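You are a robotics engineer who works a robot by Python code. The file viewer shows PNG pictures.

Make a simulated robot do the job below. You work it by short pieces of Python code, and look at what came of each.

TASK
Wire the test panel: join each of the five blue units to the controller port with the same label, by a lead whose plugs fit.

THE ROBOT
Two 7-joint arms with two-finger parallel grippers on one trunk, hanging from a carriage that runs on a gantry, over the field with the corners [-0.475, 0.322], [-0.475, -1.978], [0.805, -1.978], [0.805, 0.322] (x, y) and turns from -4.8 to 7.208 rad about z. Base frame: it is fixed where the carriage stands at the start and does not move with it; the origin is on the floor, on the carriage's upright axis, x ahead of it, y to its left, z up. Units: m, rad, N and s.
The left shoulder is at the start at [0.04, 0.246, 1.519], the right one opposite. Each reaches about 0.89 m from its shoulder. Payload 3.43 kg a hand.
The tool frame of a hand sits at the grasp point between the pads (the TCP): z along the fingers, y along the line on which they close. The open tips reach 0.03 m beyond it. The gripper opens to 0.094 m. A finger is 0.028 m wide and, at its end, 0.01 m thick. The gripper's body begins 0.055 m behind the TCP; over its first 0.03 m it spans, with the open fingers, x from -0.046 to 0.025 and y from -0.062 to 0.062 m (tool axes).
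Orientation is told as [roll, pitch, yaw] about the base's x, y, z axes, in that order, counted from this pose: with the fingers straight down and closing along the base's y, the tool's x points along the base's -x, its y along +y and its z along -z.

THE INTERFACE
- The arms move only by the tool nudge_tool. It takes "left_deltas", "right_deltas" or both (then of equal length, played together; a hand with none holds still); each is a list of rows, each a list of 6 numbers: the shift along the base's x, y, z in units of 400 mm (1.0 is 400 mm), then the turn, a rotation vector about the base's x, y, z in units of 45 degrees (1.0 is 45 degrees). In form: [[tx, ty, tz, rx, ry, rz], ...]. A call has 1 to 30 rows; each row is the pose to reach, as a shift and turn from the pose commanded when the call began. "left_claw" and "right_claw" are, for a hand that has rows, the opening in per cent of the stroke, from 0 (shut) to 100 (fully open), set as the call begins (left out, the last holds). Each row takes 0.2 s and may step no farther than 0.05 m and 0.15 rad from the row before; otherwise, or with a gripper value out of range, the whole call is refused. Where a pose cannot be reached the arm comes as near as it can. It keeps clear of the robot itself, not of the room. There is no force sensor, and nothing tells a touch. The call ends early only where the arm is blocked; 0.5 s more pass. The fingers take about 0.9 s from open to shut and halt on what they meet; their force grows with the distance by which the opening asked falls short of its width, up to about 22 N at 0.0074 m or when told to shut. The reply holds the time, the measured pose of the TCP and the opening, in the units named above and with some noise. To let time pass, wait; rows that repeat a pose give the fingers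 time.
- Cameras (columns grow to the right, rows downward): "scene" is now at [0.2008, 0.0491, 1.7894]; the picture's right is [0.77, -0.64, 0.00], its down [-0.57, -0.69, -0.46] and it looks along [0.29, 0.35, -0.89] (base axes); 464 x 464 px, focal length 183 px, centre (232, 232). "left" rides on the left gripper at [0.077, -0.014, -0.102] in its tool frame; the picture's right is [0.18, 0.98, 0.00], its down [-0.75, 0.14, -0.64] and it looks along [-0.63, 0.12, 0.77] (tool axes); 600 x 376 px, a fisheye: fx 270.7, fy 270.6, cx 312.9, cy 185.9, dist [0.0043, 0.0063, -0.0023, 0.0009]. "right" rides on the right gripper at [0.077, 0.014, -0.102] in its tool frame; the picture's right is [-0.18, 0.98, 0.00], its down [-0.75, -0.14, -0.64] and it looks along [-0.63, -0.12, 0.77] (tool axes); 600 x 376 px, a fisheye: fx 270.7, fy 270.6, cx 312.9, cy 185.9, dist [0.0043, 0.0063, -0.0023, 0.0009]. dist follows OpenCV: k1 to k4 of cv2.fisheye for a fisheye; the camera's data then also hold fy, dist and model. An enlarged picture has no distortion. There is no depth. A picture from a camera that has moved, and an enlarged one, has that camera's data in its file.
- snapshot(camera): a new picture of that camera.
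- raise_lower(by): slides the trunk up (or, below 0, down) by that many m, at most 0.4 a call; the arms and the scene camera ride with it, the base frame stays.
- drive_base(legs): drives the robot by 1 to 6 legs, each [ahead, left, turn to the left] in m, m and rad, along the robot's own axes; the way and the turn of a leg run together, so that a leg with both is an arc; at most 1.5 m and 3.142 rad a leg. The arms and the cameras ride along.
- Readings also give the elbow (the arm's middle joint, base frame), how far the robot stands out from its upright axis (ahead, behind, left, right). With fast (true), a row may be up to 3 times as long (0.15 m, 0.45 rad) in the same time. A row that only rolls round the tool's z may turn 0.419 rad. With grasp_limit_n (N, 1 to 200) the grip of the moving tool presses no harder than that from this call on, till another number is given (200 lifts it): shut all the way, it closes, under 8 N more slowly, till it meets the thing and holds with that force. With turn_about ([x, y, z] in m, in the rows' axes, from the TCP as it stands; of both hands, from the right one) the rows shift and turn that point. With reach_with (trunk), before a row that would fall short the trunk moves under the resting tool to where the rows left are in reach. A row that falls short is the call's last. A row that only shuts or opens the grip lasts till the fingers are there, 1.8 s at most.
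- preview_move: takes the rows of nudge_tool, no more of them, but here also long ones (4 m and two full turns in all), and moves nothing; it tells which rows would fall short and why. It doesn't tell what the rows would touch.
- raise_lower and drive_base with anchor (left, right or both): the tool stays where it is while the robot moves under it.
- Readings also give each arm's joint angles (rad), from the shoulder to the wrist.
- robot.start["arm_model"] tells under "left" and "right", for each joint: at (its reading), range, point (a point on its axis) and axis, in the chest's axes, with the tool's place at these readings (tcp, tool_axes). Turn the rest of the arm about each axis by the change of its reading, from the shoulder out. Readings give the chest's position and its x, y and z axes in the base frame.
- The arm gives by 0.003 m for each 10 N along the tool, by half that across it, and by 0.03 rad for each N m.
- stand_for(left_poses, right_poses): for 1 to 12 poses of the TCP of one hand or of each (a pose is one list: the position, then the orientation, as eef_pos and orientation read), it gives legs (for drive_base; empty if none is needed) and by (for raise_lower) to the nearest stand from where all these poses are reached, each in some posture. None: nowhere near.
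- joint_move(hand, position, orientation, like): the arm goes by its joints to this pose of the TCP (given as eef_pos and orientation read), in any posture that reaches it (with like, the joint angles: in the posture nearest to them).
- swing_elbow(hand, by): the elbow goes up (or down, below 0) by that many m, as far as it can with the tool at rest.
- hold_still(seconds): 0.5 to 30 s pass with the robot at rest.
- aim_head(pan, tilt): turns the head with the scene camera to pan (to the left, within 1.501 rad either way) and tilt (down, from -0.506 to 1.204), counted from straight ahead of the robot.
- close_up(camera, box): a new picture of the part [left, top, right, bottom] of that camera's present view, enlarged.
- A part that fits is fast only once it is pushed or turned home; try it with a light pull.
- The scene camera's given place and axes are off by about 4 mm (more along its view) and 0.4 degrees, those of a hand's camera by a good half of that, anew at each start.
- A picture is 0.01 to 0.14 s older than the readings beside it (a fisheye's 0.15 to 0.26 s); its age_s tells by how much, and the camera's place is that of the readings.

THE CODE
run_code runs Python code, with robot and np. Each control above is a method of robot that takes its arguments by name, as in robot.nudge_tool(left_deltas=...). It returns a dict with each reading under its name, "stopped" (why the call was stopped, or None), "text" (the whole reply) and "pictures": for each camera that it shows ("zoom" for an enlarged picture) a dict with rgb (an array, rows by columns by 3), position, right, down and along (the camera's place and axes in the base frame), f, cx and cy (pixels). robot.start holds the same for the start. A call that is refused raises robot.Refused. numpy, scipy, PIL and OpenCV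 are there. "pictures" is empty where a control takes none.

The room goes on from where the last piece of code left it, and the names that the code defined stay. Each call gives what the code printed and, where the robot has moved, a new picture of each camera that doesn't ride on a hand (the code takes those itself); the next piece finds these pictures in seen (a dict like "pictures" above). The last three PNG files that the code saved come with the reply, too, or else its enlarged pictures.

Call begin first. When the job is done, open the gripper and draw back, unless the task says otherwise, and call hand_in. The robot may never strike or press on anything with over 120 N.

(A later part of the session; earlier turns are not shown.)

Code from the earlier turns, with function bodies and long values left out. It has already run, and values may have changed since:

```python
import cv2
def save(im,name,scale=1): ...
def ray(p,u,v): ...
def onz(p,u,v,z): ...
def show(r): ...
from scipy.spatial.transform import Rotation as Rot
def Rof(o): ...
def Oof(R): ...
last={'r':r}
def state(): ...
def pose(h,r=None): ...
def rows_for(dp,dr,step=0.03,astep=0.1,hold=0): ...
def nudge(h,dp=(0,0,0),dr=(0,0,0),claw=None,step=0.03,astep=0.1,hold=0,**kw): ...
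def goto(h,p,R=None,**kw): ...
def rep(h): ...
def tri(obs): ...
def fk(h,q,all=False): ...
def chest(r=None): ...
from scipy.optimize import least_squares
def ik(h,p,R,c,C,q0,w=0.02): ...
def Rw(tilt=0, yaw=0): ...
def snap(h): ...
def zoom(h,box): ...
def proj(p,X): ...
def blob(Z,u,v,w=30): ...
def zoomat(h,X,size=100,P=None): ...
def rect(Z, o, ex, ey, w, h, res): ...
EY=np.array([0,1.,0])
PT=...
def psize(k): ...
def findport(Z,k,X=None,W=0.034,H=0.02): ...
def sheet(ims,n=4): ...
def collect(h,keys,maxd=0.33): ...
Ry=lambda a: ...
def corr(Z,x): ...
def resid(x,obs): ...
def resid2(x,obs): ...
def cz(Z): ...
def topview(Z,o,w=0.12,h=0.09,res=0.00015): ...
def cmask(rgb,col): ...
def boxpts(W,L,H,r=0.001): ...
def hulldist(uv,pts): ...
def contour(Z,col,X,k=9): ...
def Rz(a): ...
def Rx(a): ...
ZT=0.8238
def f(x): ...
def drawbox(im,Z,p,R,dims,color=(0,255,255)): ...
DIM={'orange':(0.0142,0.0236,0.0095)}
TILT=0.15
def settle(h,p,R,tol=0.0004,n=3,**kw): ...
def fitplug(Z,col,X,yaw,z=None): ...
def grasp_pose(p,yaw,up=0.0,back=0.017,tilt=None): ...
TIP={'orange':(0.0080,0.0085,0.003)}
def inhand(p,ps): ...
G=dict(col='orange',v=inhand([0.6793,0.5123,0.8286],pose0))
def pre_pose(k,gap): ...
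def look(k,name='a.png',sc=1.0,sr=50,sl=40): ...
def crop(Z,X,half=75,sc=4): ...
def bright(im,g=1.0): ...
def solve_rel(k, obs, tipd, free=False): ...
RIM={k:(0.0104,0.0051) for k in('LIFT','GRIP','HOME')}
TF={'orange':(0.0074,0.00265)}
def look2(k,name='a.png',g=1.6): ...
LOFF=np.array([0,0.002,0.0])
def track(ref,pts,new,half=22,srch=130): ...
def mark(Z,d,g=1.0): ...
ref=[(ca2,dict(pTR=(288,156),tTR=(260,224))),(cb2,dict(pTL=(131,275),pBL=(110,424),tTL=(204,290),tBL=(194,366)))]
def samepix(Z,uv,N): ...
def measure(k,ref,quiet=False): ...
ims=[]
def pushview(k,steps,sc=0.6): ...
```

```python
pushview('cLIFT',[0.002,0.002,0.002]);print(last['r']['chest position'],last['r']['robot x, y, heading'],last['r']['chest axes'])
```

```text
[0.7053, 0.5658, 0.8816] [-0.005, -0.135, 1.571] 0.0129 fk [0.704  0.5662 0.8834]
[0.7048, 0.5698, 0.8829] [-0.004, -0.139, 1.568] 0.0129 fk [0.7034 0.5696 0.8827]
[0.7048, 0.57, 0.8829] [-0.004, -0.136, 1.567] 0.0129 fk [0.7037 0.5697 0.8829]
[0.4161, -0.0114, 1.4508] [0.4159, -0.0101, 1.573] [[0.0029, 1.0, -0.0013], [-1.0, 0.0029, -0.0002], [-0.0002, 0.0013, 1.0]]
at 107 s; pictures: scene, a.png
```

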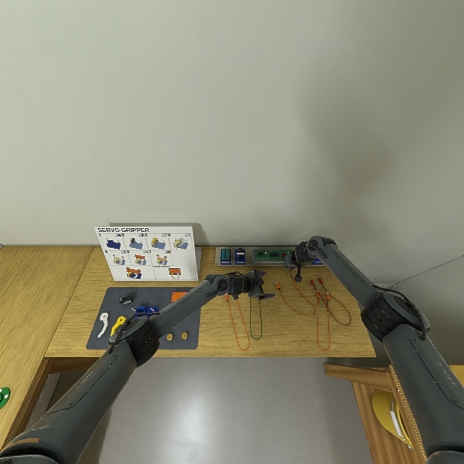

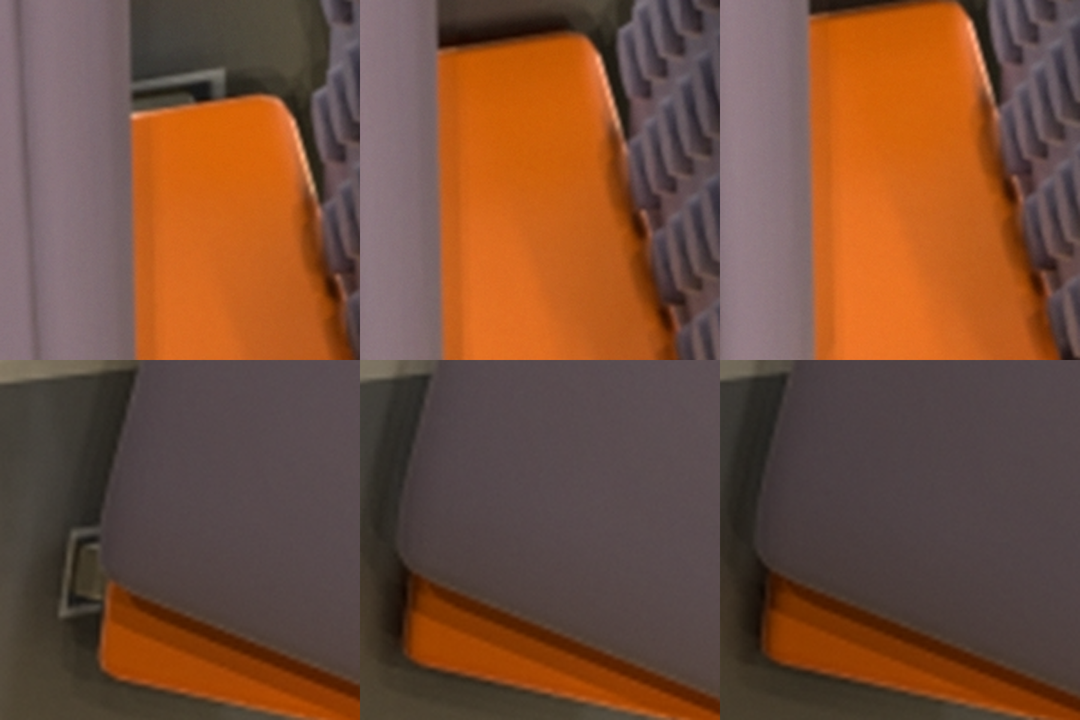

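```python
pushview('cLIFT',[-0.004,-0.002,0.003])
```

```text
[0.7048, 0.5697, 0.8828] [-0.006, -0.143, 1.569] 0.0129 fk [0.7037 0.57   0.8832]
[0.7047, 0.5696, 0.8827] [-0.004, -0.147, 1.566] 0.0129 fk [0.7037 0.5692 0.8822]
[0.7048, 0.5698, 0.8828] [-0.002, -0.143, 1.569] 0.0129 fk [0.7053 0.5698 0.8827]
at 109 s; pictures: scene, a.png
```

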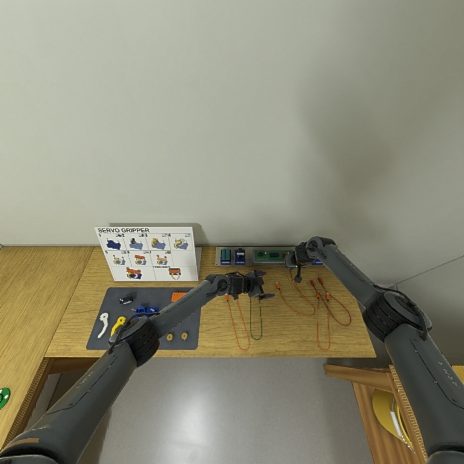

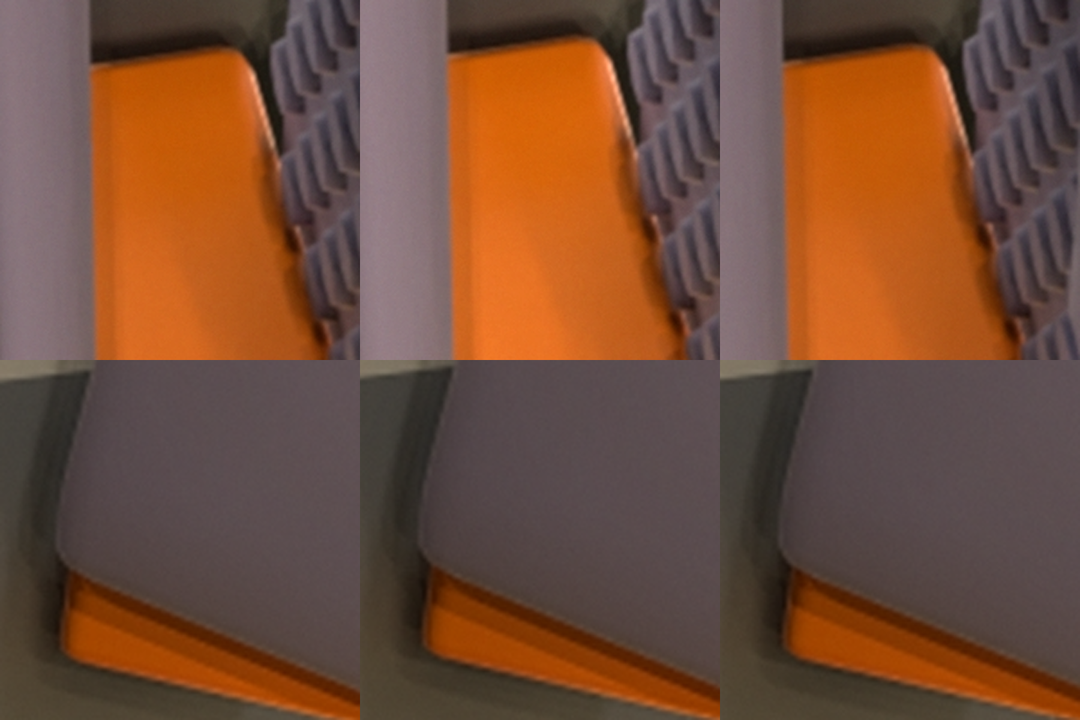

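```python
def release(w):
    nudge('right',[0,0,0],claw=w,hold=5);rep('right')
    nudge('right',[0,-0.003,0.022],step=0.008)
    nudge('right',[0,-0.012,0.02],claw=34,hold=2)
def inspect(k,name='a.png',sc=0.8):
    a=zoomat('right',PT[k]-EY*0.01,70);b=zoomat('left',PT[k]-EY*0.01,60)
    save(np.hstack([bright(a['rgb'][::-1,::-1],1.4),b['rgb'][::-1,::-1]]),name,sc);return a,b
def overview(name='b.png',c=(0.66,0.43,0.824),sc=2):
    S=snap('scene');u,v=proj(S,np.array(c))[0];Z=zoom('scene',[u-75,v-75,u+75,v+75]);save(Z['rgb'][70:-40],name,sc);return Z
nudge('right',[0,-0.002,0],hold=1)
release(22);a,b=inspect('cLIFT');S=overview()
```

```text
right [0.7055, 0.5709, 0.8829] [-0.006, -0.145, 1.566] 0.0207 J [0.892, 0.469, -1.206, 0.81, -0.984, -0.447, 1.637] elb [0.7929, 0.2794, 1.2594] t 111.7
at 114 s; pictures: scene, a.png, b.png
```

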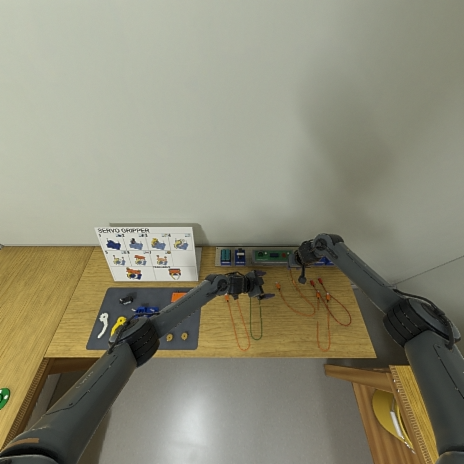

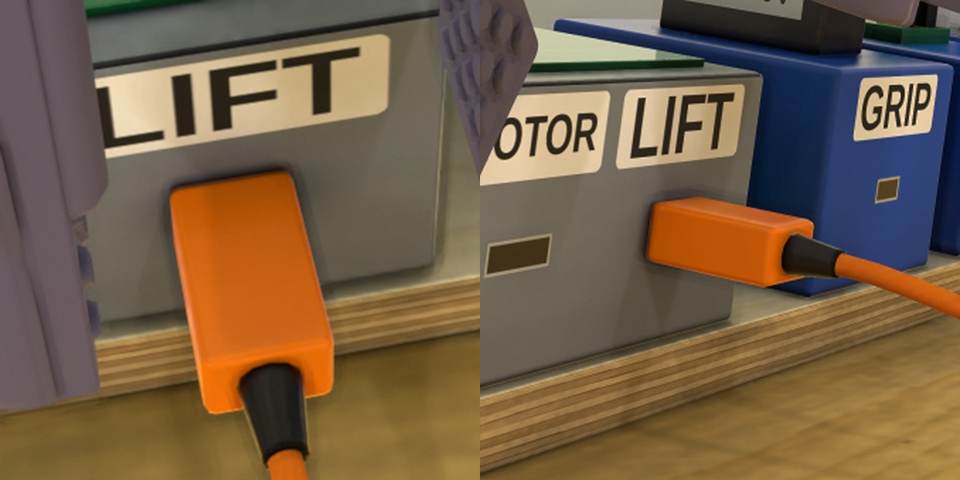

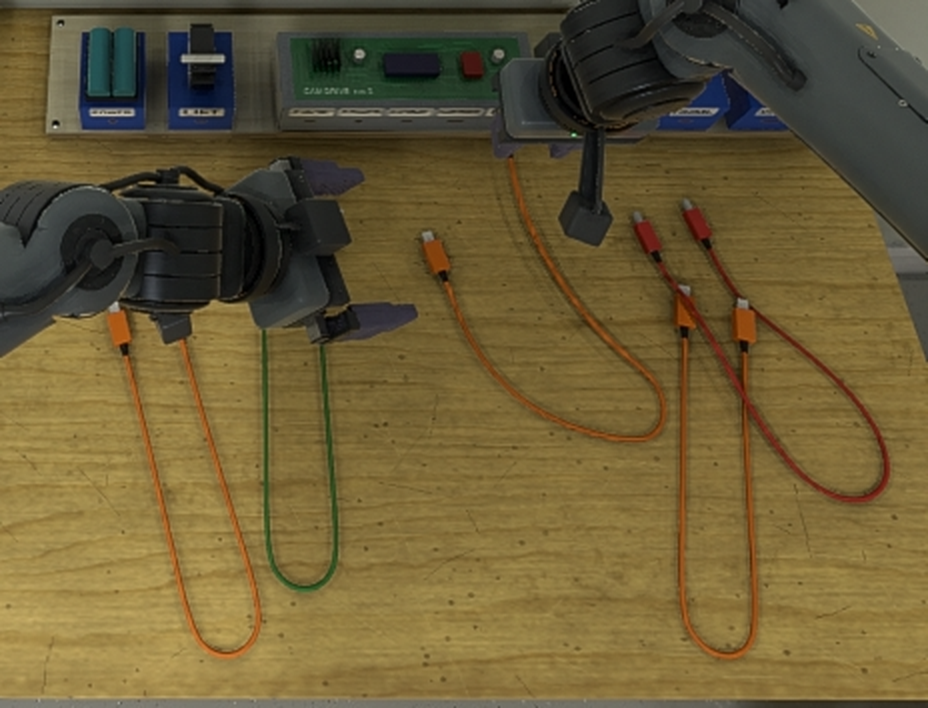

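```python
CMD={}
def sync(*hs):
    for h in hs or ('left','right'): CMD[h]=list(pose(h))
_nudge=nudge
def nudge(h,dp=(0,0,0),dr=(0,0,0),free=False,**kw):
    r=_nudge(h,dp,dr,**kw)
    if r['stopped'] or 'out of reach' in r['text']:
        print('!!',[l for l in r['text'].split('\n') if 'reach' in l or 'stopp' in l]);sync(h);raise RuntimeError('move fell short')
    CMD[h][0]=CMD[h][0]+np.array(dp,float);CMD[h][1]=Rot.from_rotvec(np.array(dr,float)).as_matrix()@CMD[h][1]
    if free:
        p,R=pose(h);e=p-CMD[h][0]
        if np.linalg.norm(e)>0.006: print('lag',h,e)
        CMD[h][0]=CMD[h][0]+0.25*e
        CMD[h][1]=Rot.from_rotvec(0.25*Rot.from_matrix(R@CMD[h][1].T).as_rotvec()).as_matrix()@CMD[h][1]
    return r
def goto(h,p,R=None,free=True,hold=1,**kw):
    p0,Rc=CMD[h];dr=np.zeros(3) if R is None else Rot.from_matrix(R@Rc.T).as_rotvec()
    return nudge(h,np.array(p)-p0,dr,free=free,hold=hold,**kw)
state();sync()
Sc=snap('scene')
for n,uv in dict(posterBR=(199,281),matTR=(203,288),orangepart=(181,297)).items(): print(n,onz(Sc,*uv,ZT))
def lead(S,pts,sc=2,oy=70): 
    X=np.array([onz(S,u/sc,v/sc+oy,ZT+0.003) for u,v in pts]);return X,np.linalg.norm(np.diff(X,axis=0),axis=1).sum()
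for n,pts in dict(O2=[(443,277),(470,350),(530,410),(620,438),(660,425),(655,385),(570,300),(525,220),(510,150)],O3=[(685,330),(683,610),(700,648),(725,657),(752,635),(745,345)],R=[(655,258),(750,410),(810,485),(860,500),(887,470),(850,390),(760,312),(706,240)],O1=[(123,348),(195,625),(228,657),(259,630),(183,340)]).items():
    X,L=lead(S,pts);print(n,round(L,3),X[0],X[-1])
goto('left',[0.34,0.44,0.94]);rep('left')
goto('right',[0.62,0.50,0.95],Rw(0.1,0),claw=80)
goto('right',[0.53,0.49,0.92],Rw(0.05,0));state();V1=zoomat('right',[0.53,0.48,0.83],150)
goto('right',[0.53,0.465,0.885],Rw(0.35,0));state();V2=zoomat('right',[0.53,0.48,0.83],170);rep('right')
ZL=zoomat('left',[0.53,0.48,0.83],100)
save(np.hstack([V1['rgb'][::-1,::-1],V2['rgb'][::-1,::-1]]),'a.png');save(ZL['rgb'][::-1,::-1],'b.png')
```

```text
posterBR [0.2528 0.5087 0.8238]
matTR [0.2757 0.4737 0.8238]
orangepart [0.1739 0.4314 0.8238]
O2 0.447 [0.6483 0.465  0.8268] [0.7196 0.57   0.8268]
O3 0.447 [0.8286 0.4239 0.8268] [0.8715 0.4127 0.8268]
R 0.438 [0.819  0.4792 0.8268] [0.8635 0.4934 0.8268]
O1 0.435 [0.3966 0.4124 0.8268] [0.4424 0.4181 0.8268]
left [0.3403, 0.4402, 0.9391] [0.002, -0.85, 0.269] 0.0942 J [0.515, 0.693, -1.089, 1.546, -0.63, -0.037, 0.552] elb [-0.0258, 0.1807, 1.2139] t 116.2
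right [0.5304, 0.4652, 0.8862] [0.001, -0.347, 1.577] 0.0756 J [0.717, 0.483, -1.351, 1.445, -0.785, -0.88, 2.007] elb [0.7936, 0.243, 1.2175] t 120.9
at 121 s; pictures: scene, a.png, b.png
```

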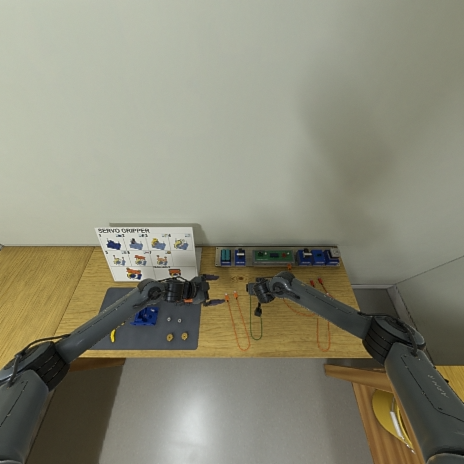

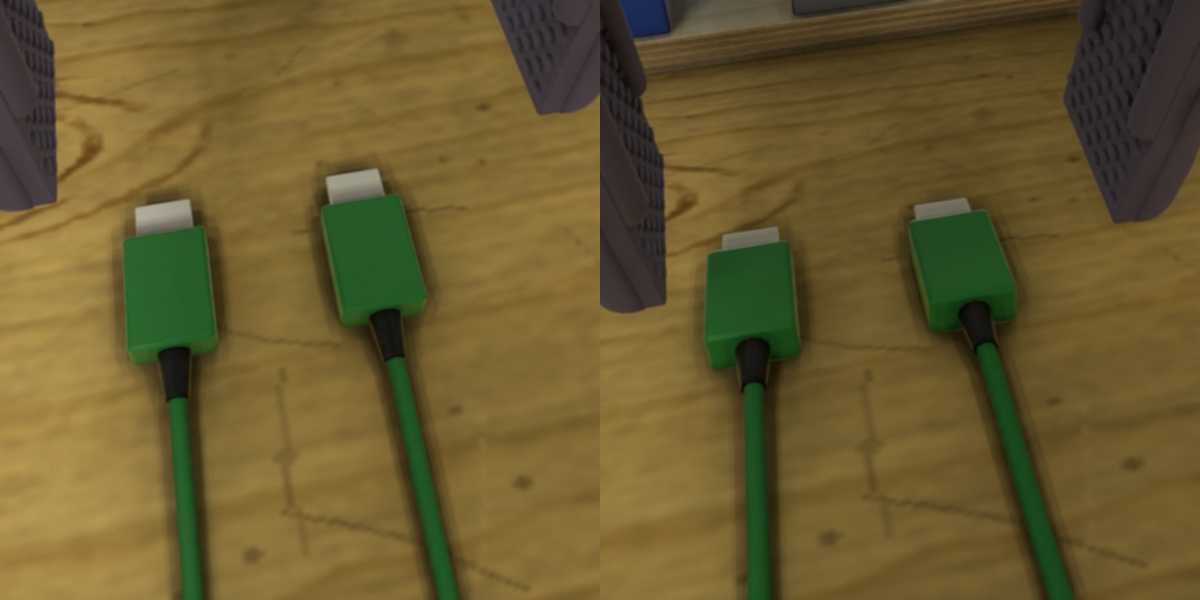

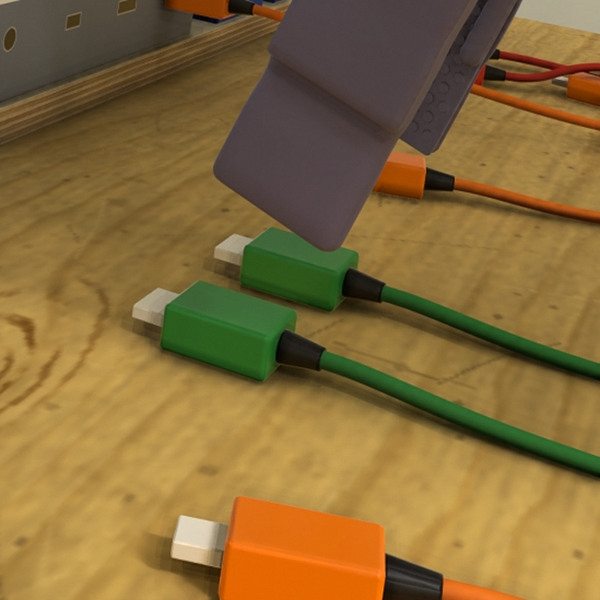

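```python
def fitdims(col,Vs,Xs,yaw,d0):
    cs=[(cz(V),contour(cz(V),col,np.array(X))) for X in Xs for V in Vs]
    def f(x):
        W,L,H=x[:3];out=[]
        for j,(Z,c) in enumerate(cs):
            p=x[3+3*(j//2):][:3];off=x[9:11] if j%2 else np.zeros(2)
            pts=boxpts(W,L,H)@Rz(p[2]).T+[p[0]+off[0],p[1]+off[1],ZT+H/2]
            out+=list(hulldist(proj(Z,pts),c[::3])+0.5)
        return np.array(out)
    x0=list(d0)
    for j in (0,2):
        m=onz(cs[j][0],*cs[j][1].mean(0),ZT+0.005)+Rz(yaw)@[0,0.012,0];x0+=[m[0],m[1],yaw]
    s=least_squares(f,x0+[0,0],loss='cauchy',f_scale=1,x_scale=[.001]*5+[.05]+[.001]*2+[.05,.001,.001]);print(s.x,np.median(abs(s.fun)));return s.x
_contour=contour
def contour(Z,col,X):
    m=cv2.morphologyEx(cmask(Z['rgb'],col),cv2.MORPH_OPEN,np.ones((3,3),np.uint8))
    n,l,st,ce=cv2.connectedComponentsWithStats(m);uv=proj(Z,X)[0]
    dt=cv2.distanceTransform(m,cv2.DIST_L2,3);px=np.linalg.norm(X-Z['position'])/Z['f']
    c=[i for i in range(1,n) if dt[l==i].max()*px>0.003]
    i=min(c,key=lambda i:np.linalg.norm(ce[i]-uv))
    cs,_=cv2.findContours((l==i).astype(np.uint8),cv2.RETR_EXTERNAL,cv2.CHAIN_APPROX_NONE)
    return max(cs,key=len)[:,0,:].astype(float)+0.5
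x=fitdims('green',(V1,V2),([0.506,0.48,0.829],[0.55,0.48,0.829]),0,(0.018,0.024,0.01))
DIM['green']=tuple(x[:3])
def hover(col,xy,yaw,name='a.png',tilt=None):
    W=DIM[col][0];op=(W+0.018)/0.094*100
    gp,gR=grasp_pose([xy[0],xy[1],0],yaw,0.03,tilt=tilt)
    if CMD['right'][0][2]<gp[2]: nudge('right',[0,0,gp[2]-CMD['right'][0][2]])
    goto('right',[gp[0],gp[1],max(gp[2],CMD['right'][0][2]-0.03)],gR,claw=op+8)
    goto('right',gp,gR);state()
    Z=zoomat('right',[xy[0],xy[1]-0.01,0.83],130);p,yaw,e,im0=fitplug(Z,col,xy,yaw);print(p,round(yaw,3),round(e,2))
    gp,gR=grasp_pose(p,yaw,0.013,back=0.0165,tilt=tilt);goto('right',gp,gR,claw=op,step=0.01,hold=3);state()
    Z=zoomat('right',p-Rz(yaw)@[0,0.01,0],120);p,yaw,e,im=fitplug(Z,col,p,yaw);print(p,round(yaw,3),round(e,2));rep('right')
    save(np.hstack([im0[::-1,::-1],im[::-1,::-1]]),name,0.7)
    G.update(col=col,p=p,yaw=yaw,tilt=TILT if tilt is None else tilt);return p,yaw
hover('green',x[6:8],x[8])
```

```text
[ 0.0172  0.0234  0.0094  0.504   0.4957 -0.0238  0.5477  0.4947 -0.0211 -0.0026  0.0007] 0.4559574306822185
[0.5476 0.4945 0.8285] -0.016 0.82
[0.5466 0.4949 0.8285] -0.016 0.62
right [0.5475, 0.4741, 0.8701] [0.002, -0.151, 1.558] 0.0354 J [0.738, 0.394, -1.237, 1.21, -1.021, -0.744, 2.018] elb [0.7674, 0.2551, 1.2198] t 125.2
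at 125 s; pictures: scene, a.png
```

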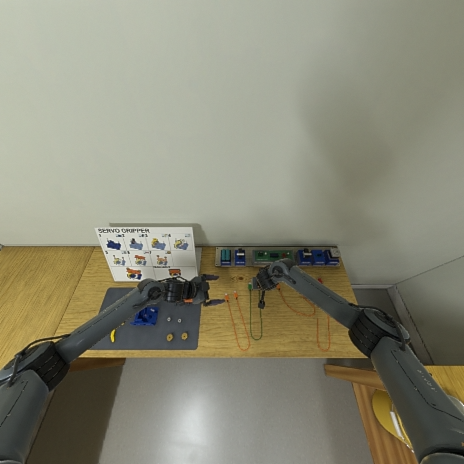

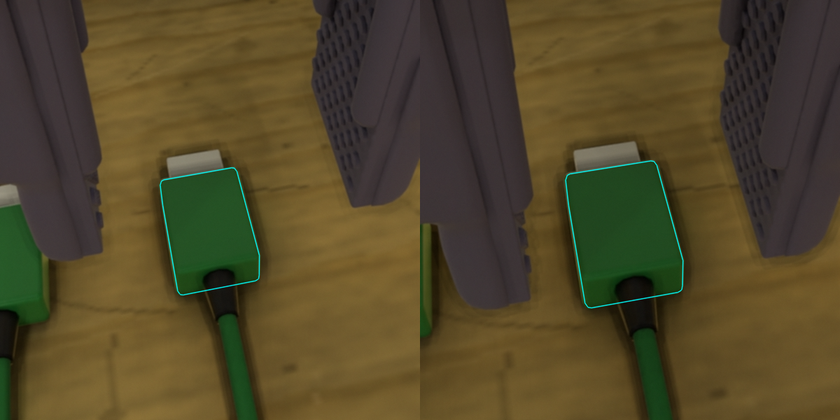

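```python
def grab(name='a.png'):
    gp,gR=grasp_pose(G['p'],G['yaw'],-0.0015,back=0.0165,tilt=G['tilt'])
    goto('right',gp,gR,step=0.006,free=False);rep('right')
    nudge('right',claw=0,hold=6)
    G['v']=gR.T@(G['p']-gp);G['v'][1]=0
    Z0=zoomat('right',G['p']-Rz(G['yaw'])@[0,0.008,0],100)
    nudge('right',[0,0,0.02],step=0.01,hold=1);print('gap',last['r']['right_finger_gap'])
    Z1=zoomat('right',G['p']-Rz(G['yaw'])@[0,0.008,-0.02],100)
    save(np.hstack([Z0['rgb'][::-1,::-1],Z1['rgb'][::-1,::-1]]),name,0.6)
def held_pose(p,yaw):
    R=Rw(G['tilt'],yaw);return np.array(p)-R@G['v'],R
def carry(pts,step=0.025):
    for x,y,z,yaw in pts: goto('right',*held_pose([x,y,z],yaw),step=step,hold=0)
def putdown(x,y,yaw):
    H=DIM[G['col']][2]
    goto('right',*held_pose([x,y,ZT+H/2+0.012],yaw),step=0.02)
    goto('right',*held_pose([x,y,ZT+H/2+0.001],yaw),step=0.005,free=False)
    nudge('right',claw=(DIM[G['col']][0]+0.008)/0.094*100,hold=5)
    nudge('right',[0,0,0.04],step=0.015)
grab()
assert last['r']['right_finger_gap']>0.014
carry([(0.55,0.49,0.92,0),(0.772,0.51,0.92,-0.15)])
putdown(0.772,0.522,-0.1)
goto('right',[0.62,0.47,0.98],Rw(TILT,0));rep('right')
S=overview()
```

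```text
right [0.5453, 0.4729, 0.8547] [0.001, -0.151, 1.56] 0.0354 J [0.742, 0.377, -1.278, 1.161, -0.969, -0.716, 1.993] elb [0.7615, 0.254, 1.22] t 126.2
gap 0.017
right [0.62, 0.4692, 0.9808] [0.002, -0.152, 1.566] 0.0252 J [0.871, 0.656, -1.199, 1.58, -1.339, -0.641, 2.29] elb [0.8477, 0.2582, 1.2721] t 139.4
at 139 s; pictures: scene, a.png, b.png
```

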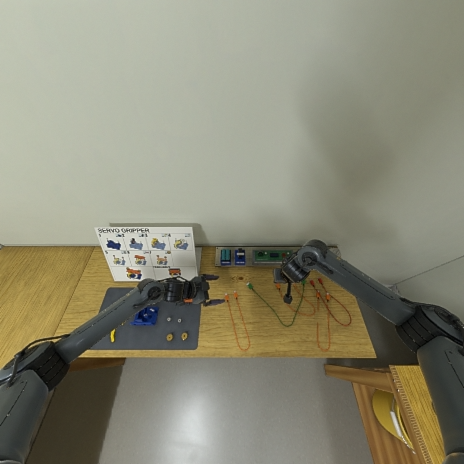

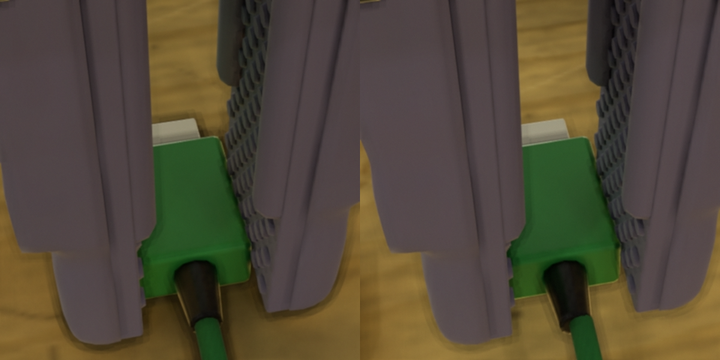

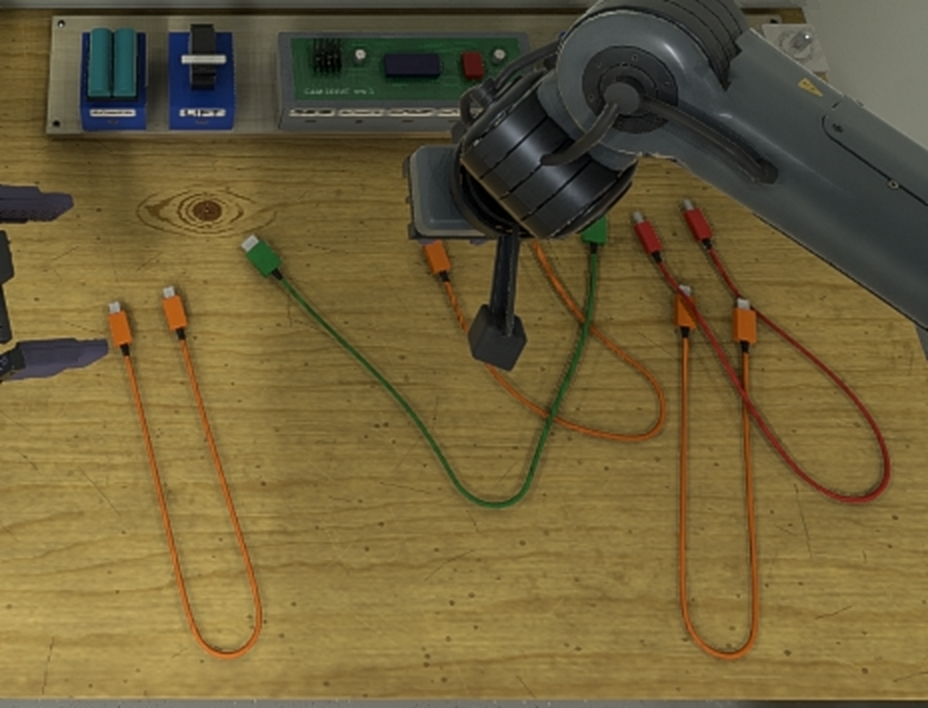

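```python
def fromscene(S,front,rear,sc=2,oy=70):
    a=onz(S,front[0]/sc,front[1]/sc+oy,ZT+0.008);b=onz(S,rear[0]/sc,rear[1]/sc+oy,ZT+0.008)
    d=a-b;return a[:2]+SOFF,float(np.arctan2(-d[0],d[1]))
SOFF=np.zeros(2)
print(fromscene(S,(432,241),(441,273)),'true 0.6376,0.4995')
SOFF=np.array([0.6376,0.4995])-fromscene(S,(432,241),(441,273))[0];print(SOFF)
xy,yaw=fromscene(S,(251,245),(272,268));print(xy,yaw)
goto('left',[0.30,0.43,0.95])
hover('green',xy,yaw)
```

```text
(array([0.642 , 0.4925]), 0.14037868007614207) true 0.6376,0.4995
[-0.0044  0.007 ]
[0.4931 0.4969] 0.7071081120543872
[0.4938 0.4969 0.8285] 0.7 1.32
[0.4966 0.4953 0.8285] 0.685 0.81
right [0.5066, 0.4804, 0.8686] [0.0, -0.155, 2.271] 0.0349 J [0.897, 0.339, -1.494, 1.154, -0.956, -0.489, 1.461] elb [0.7465, 0.2884, 1.2441] t 145.7
at 146 s; pictures: scene, a.png
```

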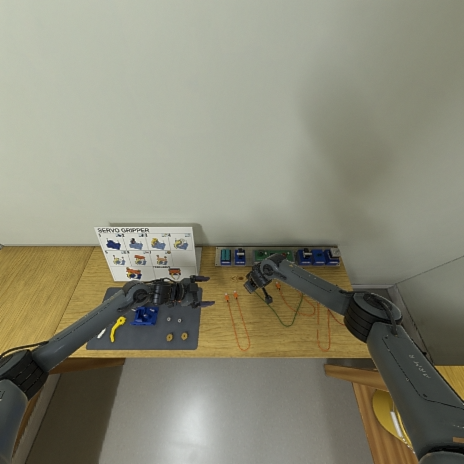

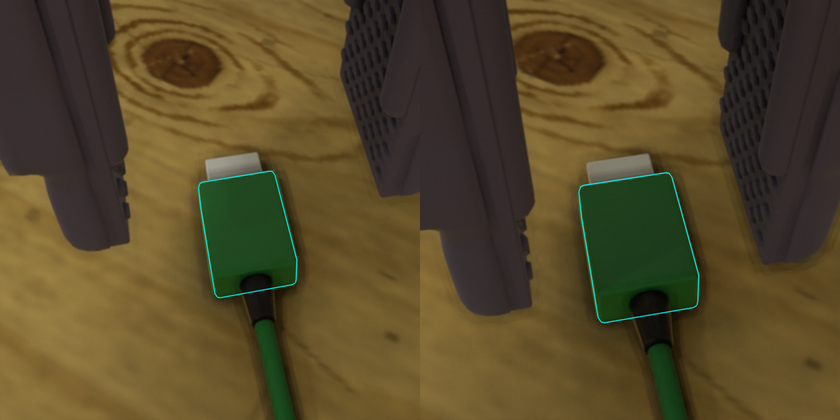

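```python
_zoomat=zoomat
def zoomat(h,X,size=100,P=None):
    Z=_zoomat(h,X,size,P)
    if h=='right':
        d=CMD[h][0]-pose(h)[0]
        if np.linalg.norm(d)<0.004 and not G.get('push'): Z['position']=Z['position']+d
    return Z
def refit():
    Z=zoomat('right',G['p']-Rz(G['yaw'])@[0,0.01,0],120);p,yaw,e,im=fitplug(Z,G['col'],G['p'],G['yaw']);print('refit',p,round(yaw,3),round(e,2));G.update(p=p,yaw=yaw)
refit();grab('c.png')
assert last['r']['right_finger_gap']>0.014
TIP['green']=(0.0125,0.0085,0.003);TF['green']=(0.0122,0.00275);RIM['MOTOR']=(0.0152,0.0052)
def observer(k,dz=0.0):
    goto('left',[PT[k][0]-0.15,0.468,0.908+dz],Rw(0.85,-1.3))
def approach(k,gap=0.007):
    pp,pR=pre_pose(k,gap);pp=pp+POFF
    goto('right',pp+[0,-0.01,0.025],pR,step=0.025)
    goto('right',pp,pR,step=0.01);rep('right')
POFF=np.array([0,0,0.002])
carry([(0.50,0.49,0.91,0.4),(0.66,0.53,0.91,0)])
goto('left',[0.51,0.45,0.95]);observer('cMOTOR')
approach('cMOTOR');state()
ca,cb=look2('cMOTOR')
```

```text
refit [0.4968 0.496  0.8285] 0.688 0.59
right [0.5103, 0.4786, 0.8543] [0.005, -0.149, 2.26] 0.0349 J [0.881, 0.323, -1.499, 1.101, -0.93, -0.471, 1.435] elb [0.7422, 0.2852, 1.239] t 146.8
gap 0.0171
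right [0.6652, 0.5542, 0.8806] [0.001, -0.148, 1.575] 0.0171 J [0.899, 0.464, -1.295, 0.918, -0.979, -0.454, 1.772] elb [0.7882, 0.2807, 1.2596] t 157.4
at 158 s; pictures: scene, c.png, a.png
```

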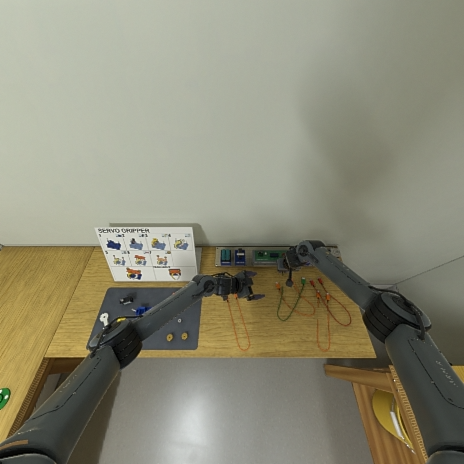

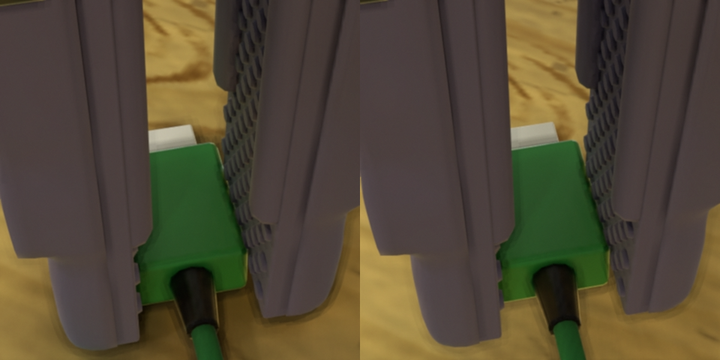

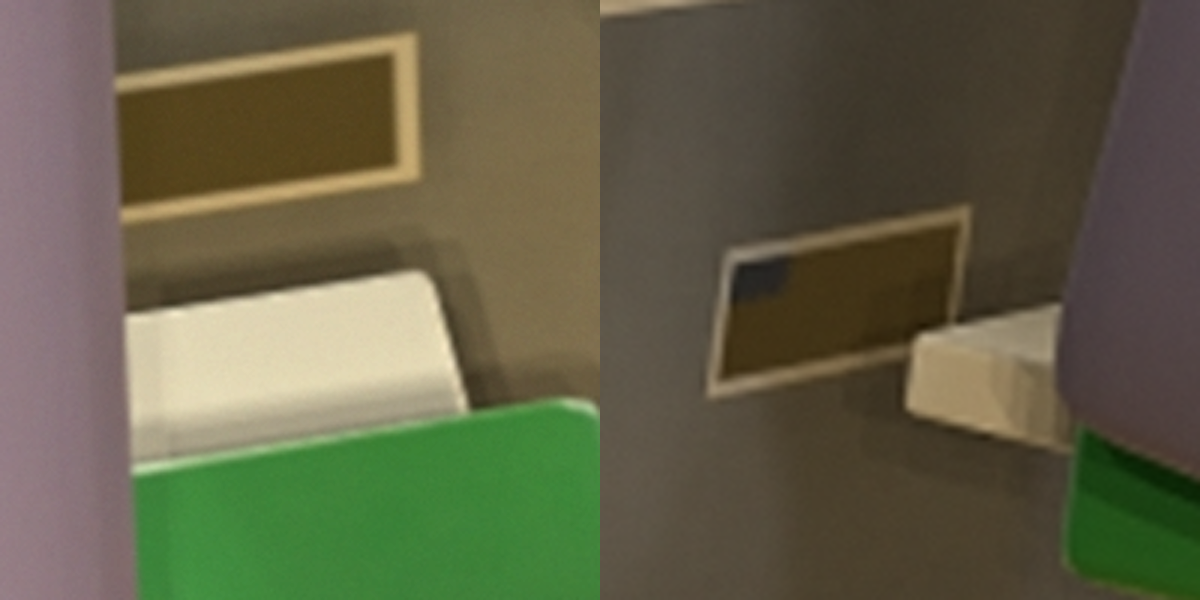

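```python
def track(ref,pts,new,half=22,srch=110,pred=None):
    out={};sc={}
    g0=cv2.GaussianBlur(ref['rgb'],(0,0),1.5).astype(np.float32);g1=cv2.GaussianBlur(new['rgb'],(0,0),1.5).astype(np.float32)
    for n,(u,v) in pts.items():
        iu,iv=int(round(u)),int(round(v));T=g0[max(0,iv-half):iv+half,max(0,iu-half):iu+half]
        ou,ov=u-max(0,iu-half),v-max(0,iv-half)
        pu,pv=(iu,iv) if pred is None else np.clip(np.round(pred[n]),30,570).astype(int)
        l,t=max(0,pu-srch),max(0,pv-srch);M=cv2.matchTemplate(g1[t:pv+srch,l:pu+srch],T,cv2.TM_CCOEFF_NORMED)
        j,i=np.unravel_index(np.argmax(M),M.shape);out[n]=(l+i+ou,t+j+ov);sc[n]=round(float(M.max()),2)
    return out,sc
def look2(k,name='a.png',g=1.6):
    X=PT[k]-EY*0.004
    a=zoomat('right',X,50);b=zoomat('left',X,40)
    ca=crop(a,PT[k]+[psize(k)[0]/2-0.0015,-0.002,0],100,3);cb=crop(b,PT[k]+LOFF+[0,-0.003,0])
    save(np.hstack([bright(ca['rgb'],g),cb['rgb']]),name);return ca,cb
def measure(k,ref,moved):
    ca,cb=look2(k);obs=[];scs=[]
    for j,((Z,d),N) in enumerate(zip(ref,(ca,cb))):
        pred={}
        for n,uv in d.items():
            if j==0: pred[n]=np.array(uv)+proj(N,PT[k])[0]-proj(Z,PT[k])[0]
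            else: pred[n]=np.array(samepix(Z,uv,N))+((proj(N,PT[k]+moved)[0]-proj(N,PT[k])[0]) if n[0]=='t' else 0)
        o,sc=track(Z,d,N,pred=pred,srch=100 if j==0 else 70)
        if j==0:
            for n in d:
                if n[0]=='t': o[n]=samepix(Z,d[n],N);sc[n]=1
        obs.append((N,o));scs.append(sc)
    x,e=solve_rel(k,obs,TF[G['col']])
    save(np.hstack([mark(*obs[0],1.6),mark(*obs[1])]),'a.png',0.7)
    m=min(min(s.values()) for s in scs)
    print('off',(x[:3]*1000).round(2),'res',abs(e).max().round(2),'match',m)
    return x[:3],abs(e).max(),m
def align(k,ref,gap=0.0028,tol=0.00035,n=6):
    x,e=solve_rel(k,ref,TF[G['col']]);off=x[:3];print('start',(off*1000).round(2),abs(e).max().round(2))
    assert abs(e).max()<0.3
    c0=CMD['right'][0].copy()
    for i in range(n):
        d=np.array([0,-gap,0])-off
        if abs(d[1])<0.001: d[1]=0
        if i>0:
            if abs(d[0])<tol and abs(d[2])<tol and d[1]==0: break
            d[[0,2]]*=0.7
        nudge('right',d,hold=3,step=0.003)
        off,e,m=measure(k,ref,CMD['right'][0]-c0)
        if e>0.3 or m<0.6: print('doubtful');break
    G['off']=off;return off
ref=[(ca,dict(pTR=(415,31),tTR=(429,268))),(cb,dict(pTL=(126,249),pBL=(106,399),tTL=(315,338),tBL=(305,411)))]
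align('cMOTOR',ref)
```

```text
start [ 0.57 -6.63 -0.64] 0.12
off [-0.49 -2.25  0.3 ] res 0.1 match 0.91
off [-0.14 -2.28  0.07] res 0.09 match 0.66
at 160 s; pictures: scene, a.png
```

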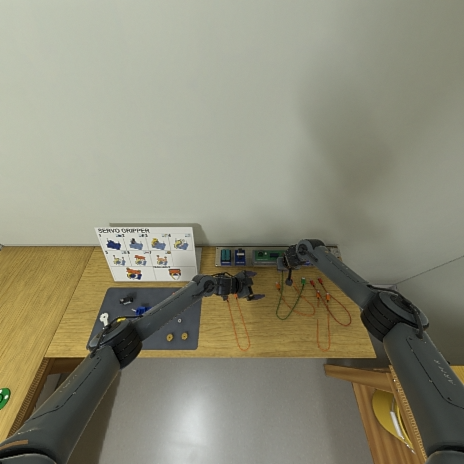

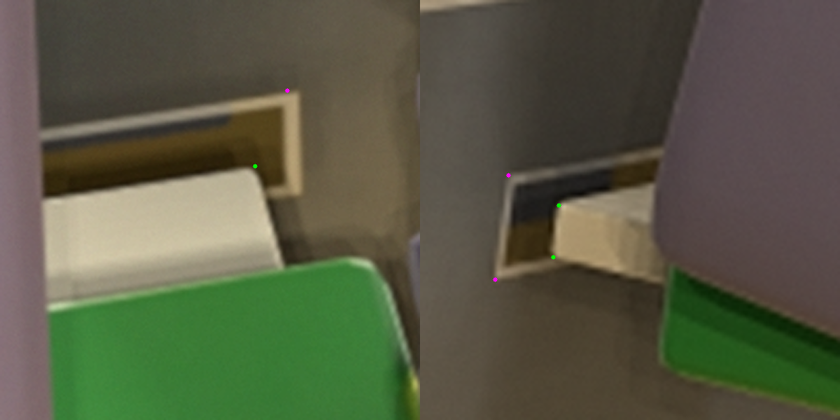

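```python
def measure(k,ref,moved):
    ca,cb=look2(k);obs=[];scs=[]
    for j,((Z,d),N) in enumerate(zip(ref,(ca,cb))):
        pred={}
        for n,uv in d.items():
            if j==0: pred[n]=np.array(uv)+proj(N,PT[k])[0]-proj(Z,PT[k])[0]
            else: pred[n]=np.array(samepix(Z,uv,N))+((proj(N,PT[k]+moved)[0]-proj(N,PT[k])[0]) if n[0]=='t' else 0)
        o,sc=track(Z,d,N,pred=pred,srch=170 if j==0 else 80)
        if j==0:
            for n in d:
                if n[0]=='t': o[n]=samepix(Z,d[n],N);sc[n]=1
        obs.append((N,o));scs.append(sc)
    x,e=solve_rel(k,obs,TF[G['col']])
    save(np.hstack([mark(*obs[0],1.6),mark(*obs[1])]),'a.png',0.7)
    m=min(min(s.values()) for s in scs);G['obs']=obs
    print('off',(x[:3]*1000).round(2),'res',abs(e).max().round(2),'match',m)
    return x[:3],abs(e).max(),m
off,e,m=measure('cMOTOR',ref,np.array([-0.001,0.004,0.001]))
def align(k,ref,gap=0.0025,tol=0.00035,n=6,first=1.0):
    x,e=solve_rel(k,ref,TF[G['col']]);off=x[:3];print('start',(off*1000).round(2),abs(e).max().round(2))
    assert abs(e).max()<0.3
    c0=CMD['right'][0].copy();G['ok']=False
    for i in range(n):
        d=np.array([0,-gap,0])-off
        if abs(d[1])<0.001: d[1]=0
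        if abs(d[0])<tol and abs(d[2])<tol and d[1]==0: G['ok']=True;break
        d[[0,2]]*=0.7 if i else first
        nudge('right',d,hold=3,step=0.003)
        off,e,m=measure(k,ref,CMD['right'][0]-c0)
        if e>0.3 or m<0.75: print('doubtful');break
    G['off']=off;return off
if m>0.8: align('cMOTOR',G['obs'],first=0.7)
```

```text
off [-0.52 -2.5   0.21] res 0.09 match 0.93
start [-0.52 -2.5   0.21] 0.09
off [ 0.48 -2.55  0.13] res 0.12 match 0.99
off [ 0.44 -2.53  0.17] res 0.12 match 0.99
off [ 0.45 -2.54  0.16] res 0.11 match 0.99
off [-0.63 -2.58  0.1 ] res 0.14 match 0.98
off [-0.59 -2.57  0.15] res 0.12 match 0.99
off [ 0.38 -2.54  0.07] res 0.16 match 0.98
at 165 s; pictures: scene, a.png
```

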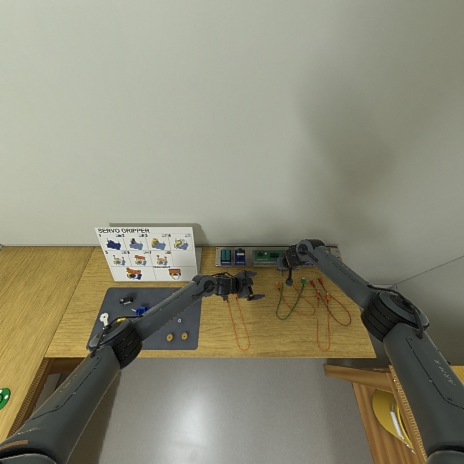

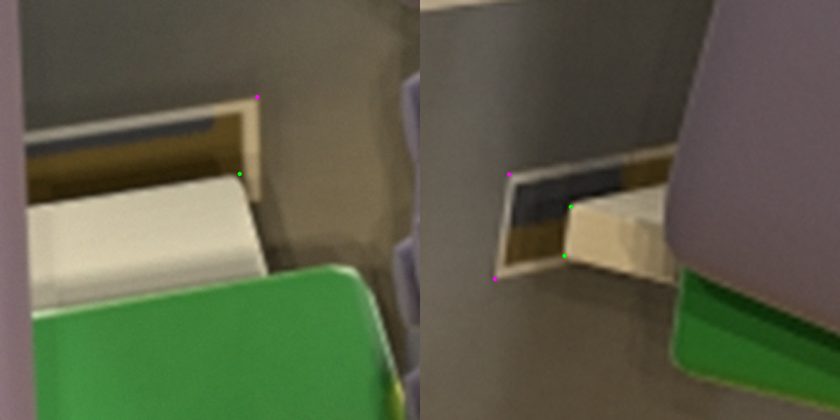

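```python
G['push']=True;pushview('cMOTOR',[0.004,0.002,0.002],0.5)
```

```text
[0.6659, 0.563, 0.881] [-0.001, -0.147, 1.575] 0.0171 fk [0.6647 0.5639 0.8824]
[0.6649, 0.5627, 0.882] [0.001, -0.147, 1.577] 0.0171 fk [0.6647 0.5647 0.8823]
[0.6652, 0.5644, 0.8819] [0.001, -0.144, 1.576] 0.0171 fk [0.6643 0.5655 0.8827]
at 167 s; pictures: scene, a.png
```

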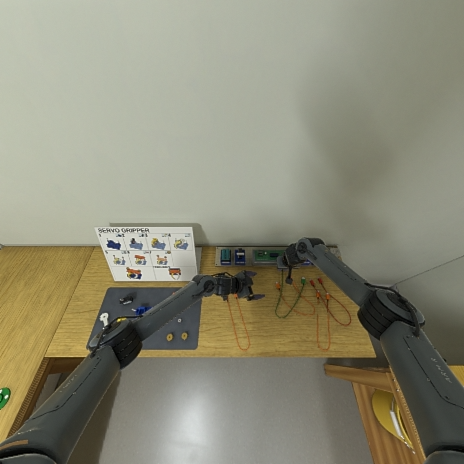

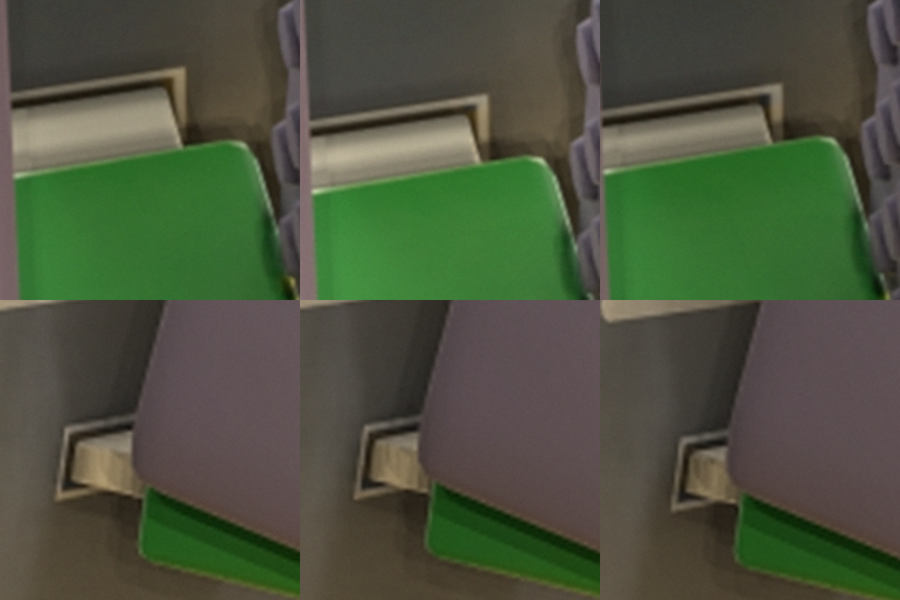

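```python
pushview('cMOTOR',[0.003,0.003,0.002],0.5)
```

```text
[0.6645, 0.5664, 0.8826] [0.0, -0.143, 1.566] 0.0171 fk [0.6644 0.5665 0.8806]
[0.6641, 0.5702, 0.8818] [0.0, -0.143, 1.566] 0.0171 fk [0.6632 0.5714 0.8815]
[0.6642, 0.5707, 0.8819] [0.0, -0.141, 1.568] 0.0171 fk [0.6639 0.5708 0.8808]
at 170 s; pictures: scene, a.png
```

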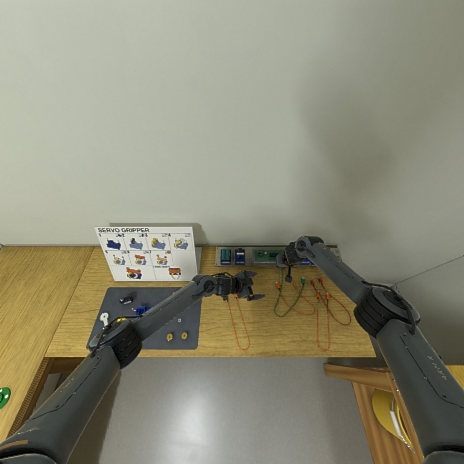

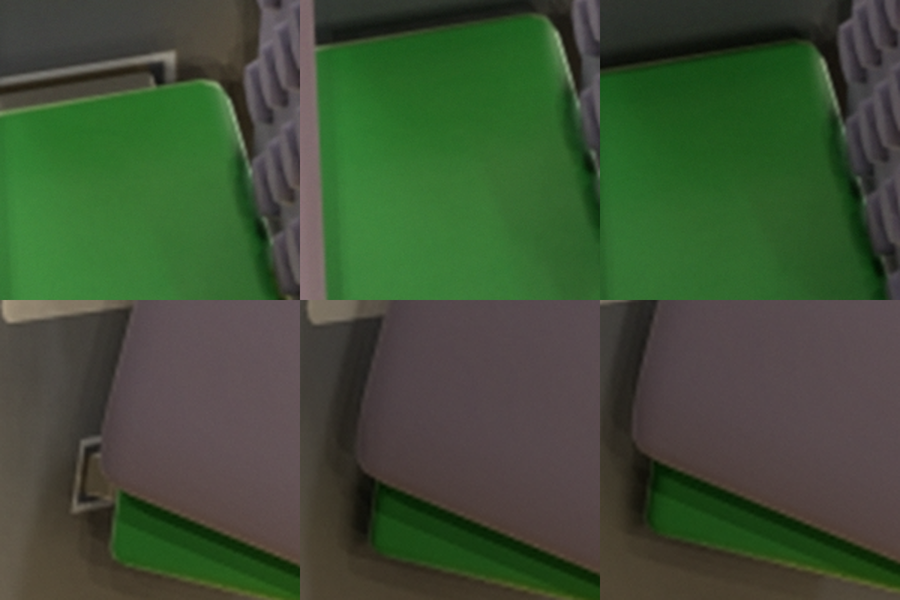

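```python
def finish(k,neutral=0.005):
    y0=pose('right')[0][1]
    nudge('right',[0,-neutral-0.002,0],hold=2,step=0.004);y1=pose('right')[0][1]
    print('pull: y %.4f -> %.4f'%(y0,y1),last['r']['right_orientation'])
    nudge('right',[0,0.004,0],hold=1);nudge('right',[0,-0.002,0],hold=1)
    G['push']=False
    release((DIM[G['col']][0]+0.006)/0.094*100)
    return inspect(k,sc=0.7)
a,b=finish('cMOTOR')
goto('left',[0.34,0.44,0.95]);goto('right',[0.78,0.53,0.96]);S=overview()
```

```text
pull: y 0.5707 -> 0.5703 [0.001, -0.153, 1.566]
right [0.6642, 0.5703, 0.8817] [0.002, -0.15, 1.565] 0.0235 J [0.92, 0.415, -1.288, 0.82, -0.974, -0.435, 1.733] elb [0.7733, 0.2902, 1.2612] t 173.3
at 178 s; pictures: scene, a.png, b.png
```

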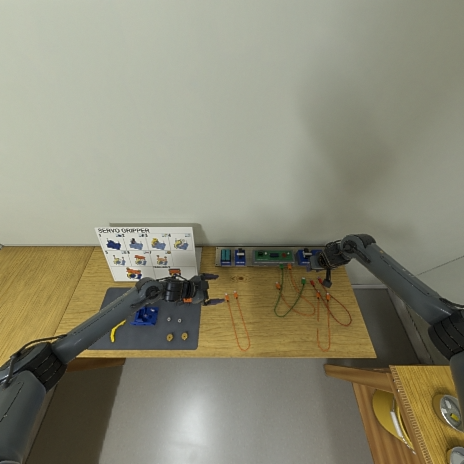

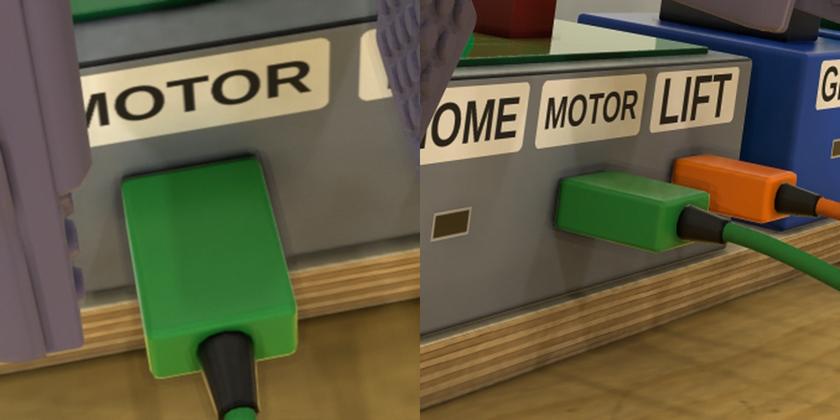

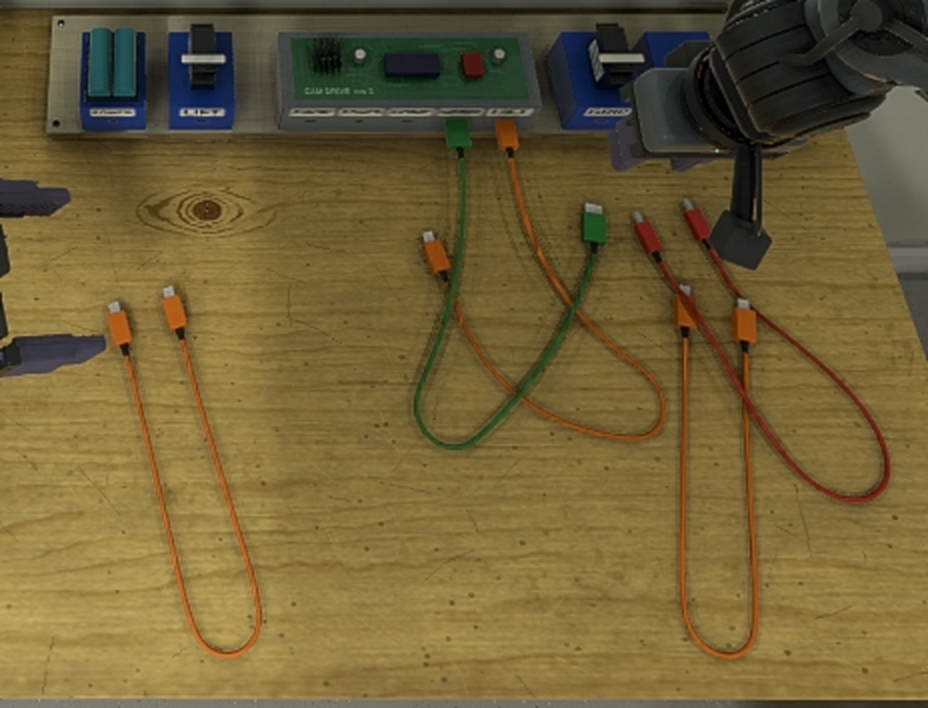

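```python
goto('right',[0.64,0.48,0.95],Rw(TILT,0.3),claw=40)
goto('left',[0.49,0.45,0.905])
goto('right',[0.64,0.475,0.90],Rw(TILT,0.3));state()
V1=zoomat('right',[0.645,0.48,0.83],150);ZL=zoomat('left',[0.645,0.48,0.835],130)
p,yaw,e,im=fitplug(V1,'orange',[0.6376,0.4995],0.3);print(p,yaw,e)
save(np.hstack([im[::-1,::-1],ZL['rgb'][::-1,::-1]]),'a.png')
```

```text
[0.6385 0.4994 0.8286] 0.25252886232204447 0.5196036981071757
at 183 s; pictures: scene, a.png
```

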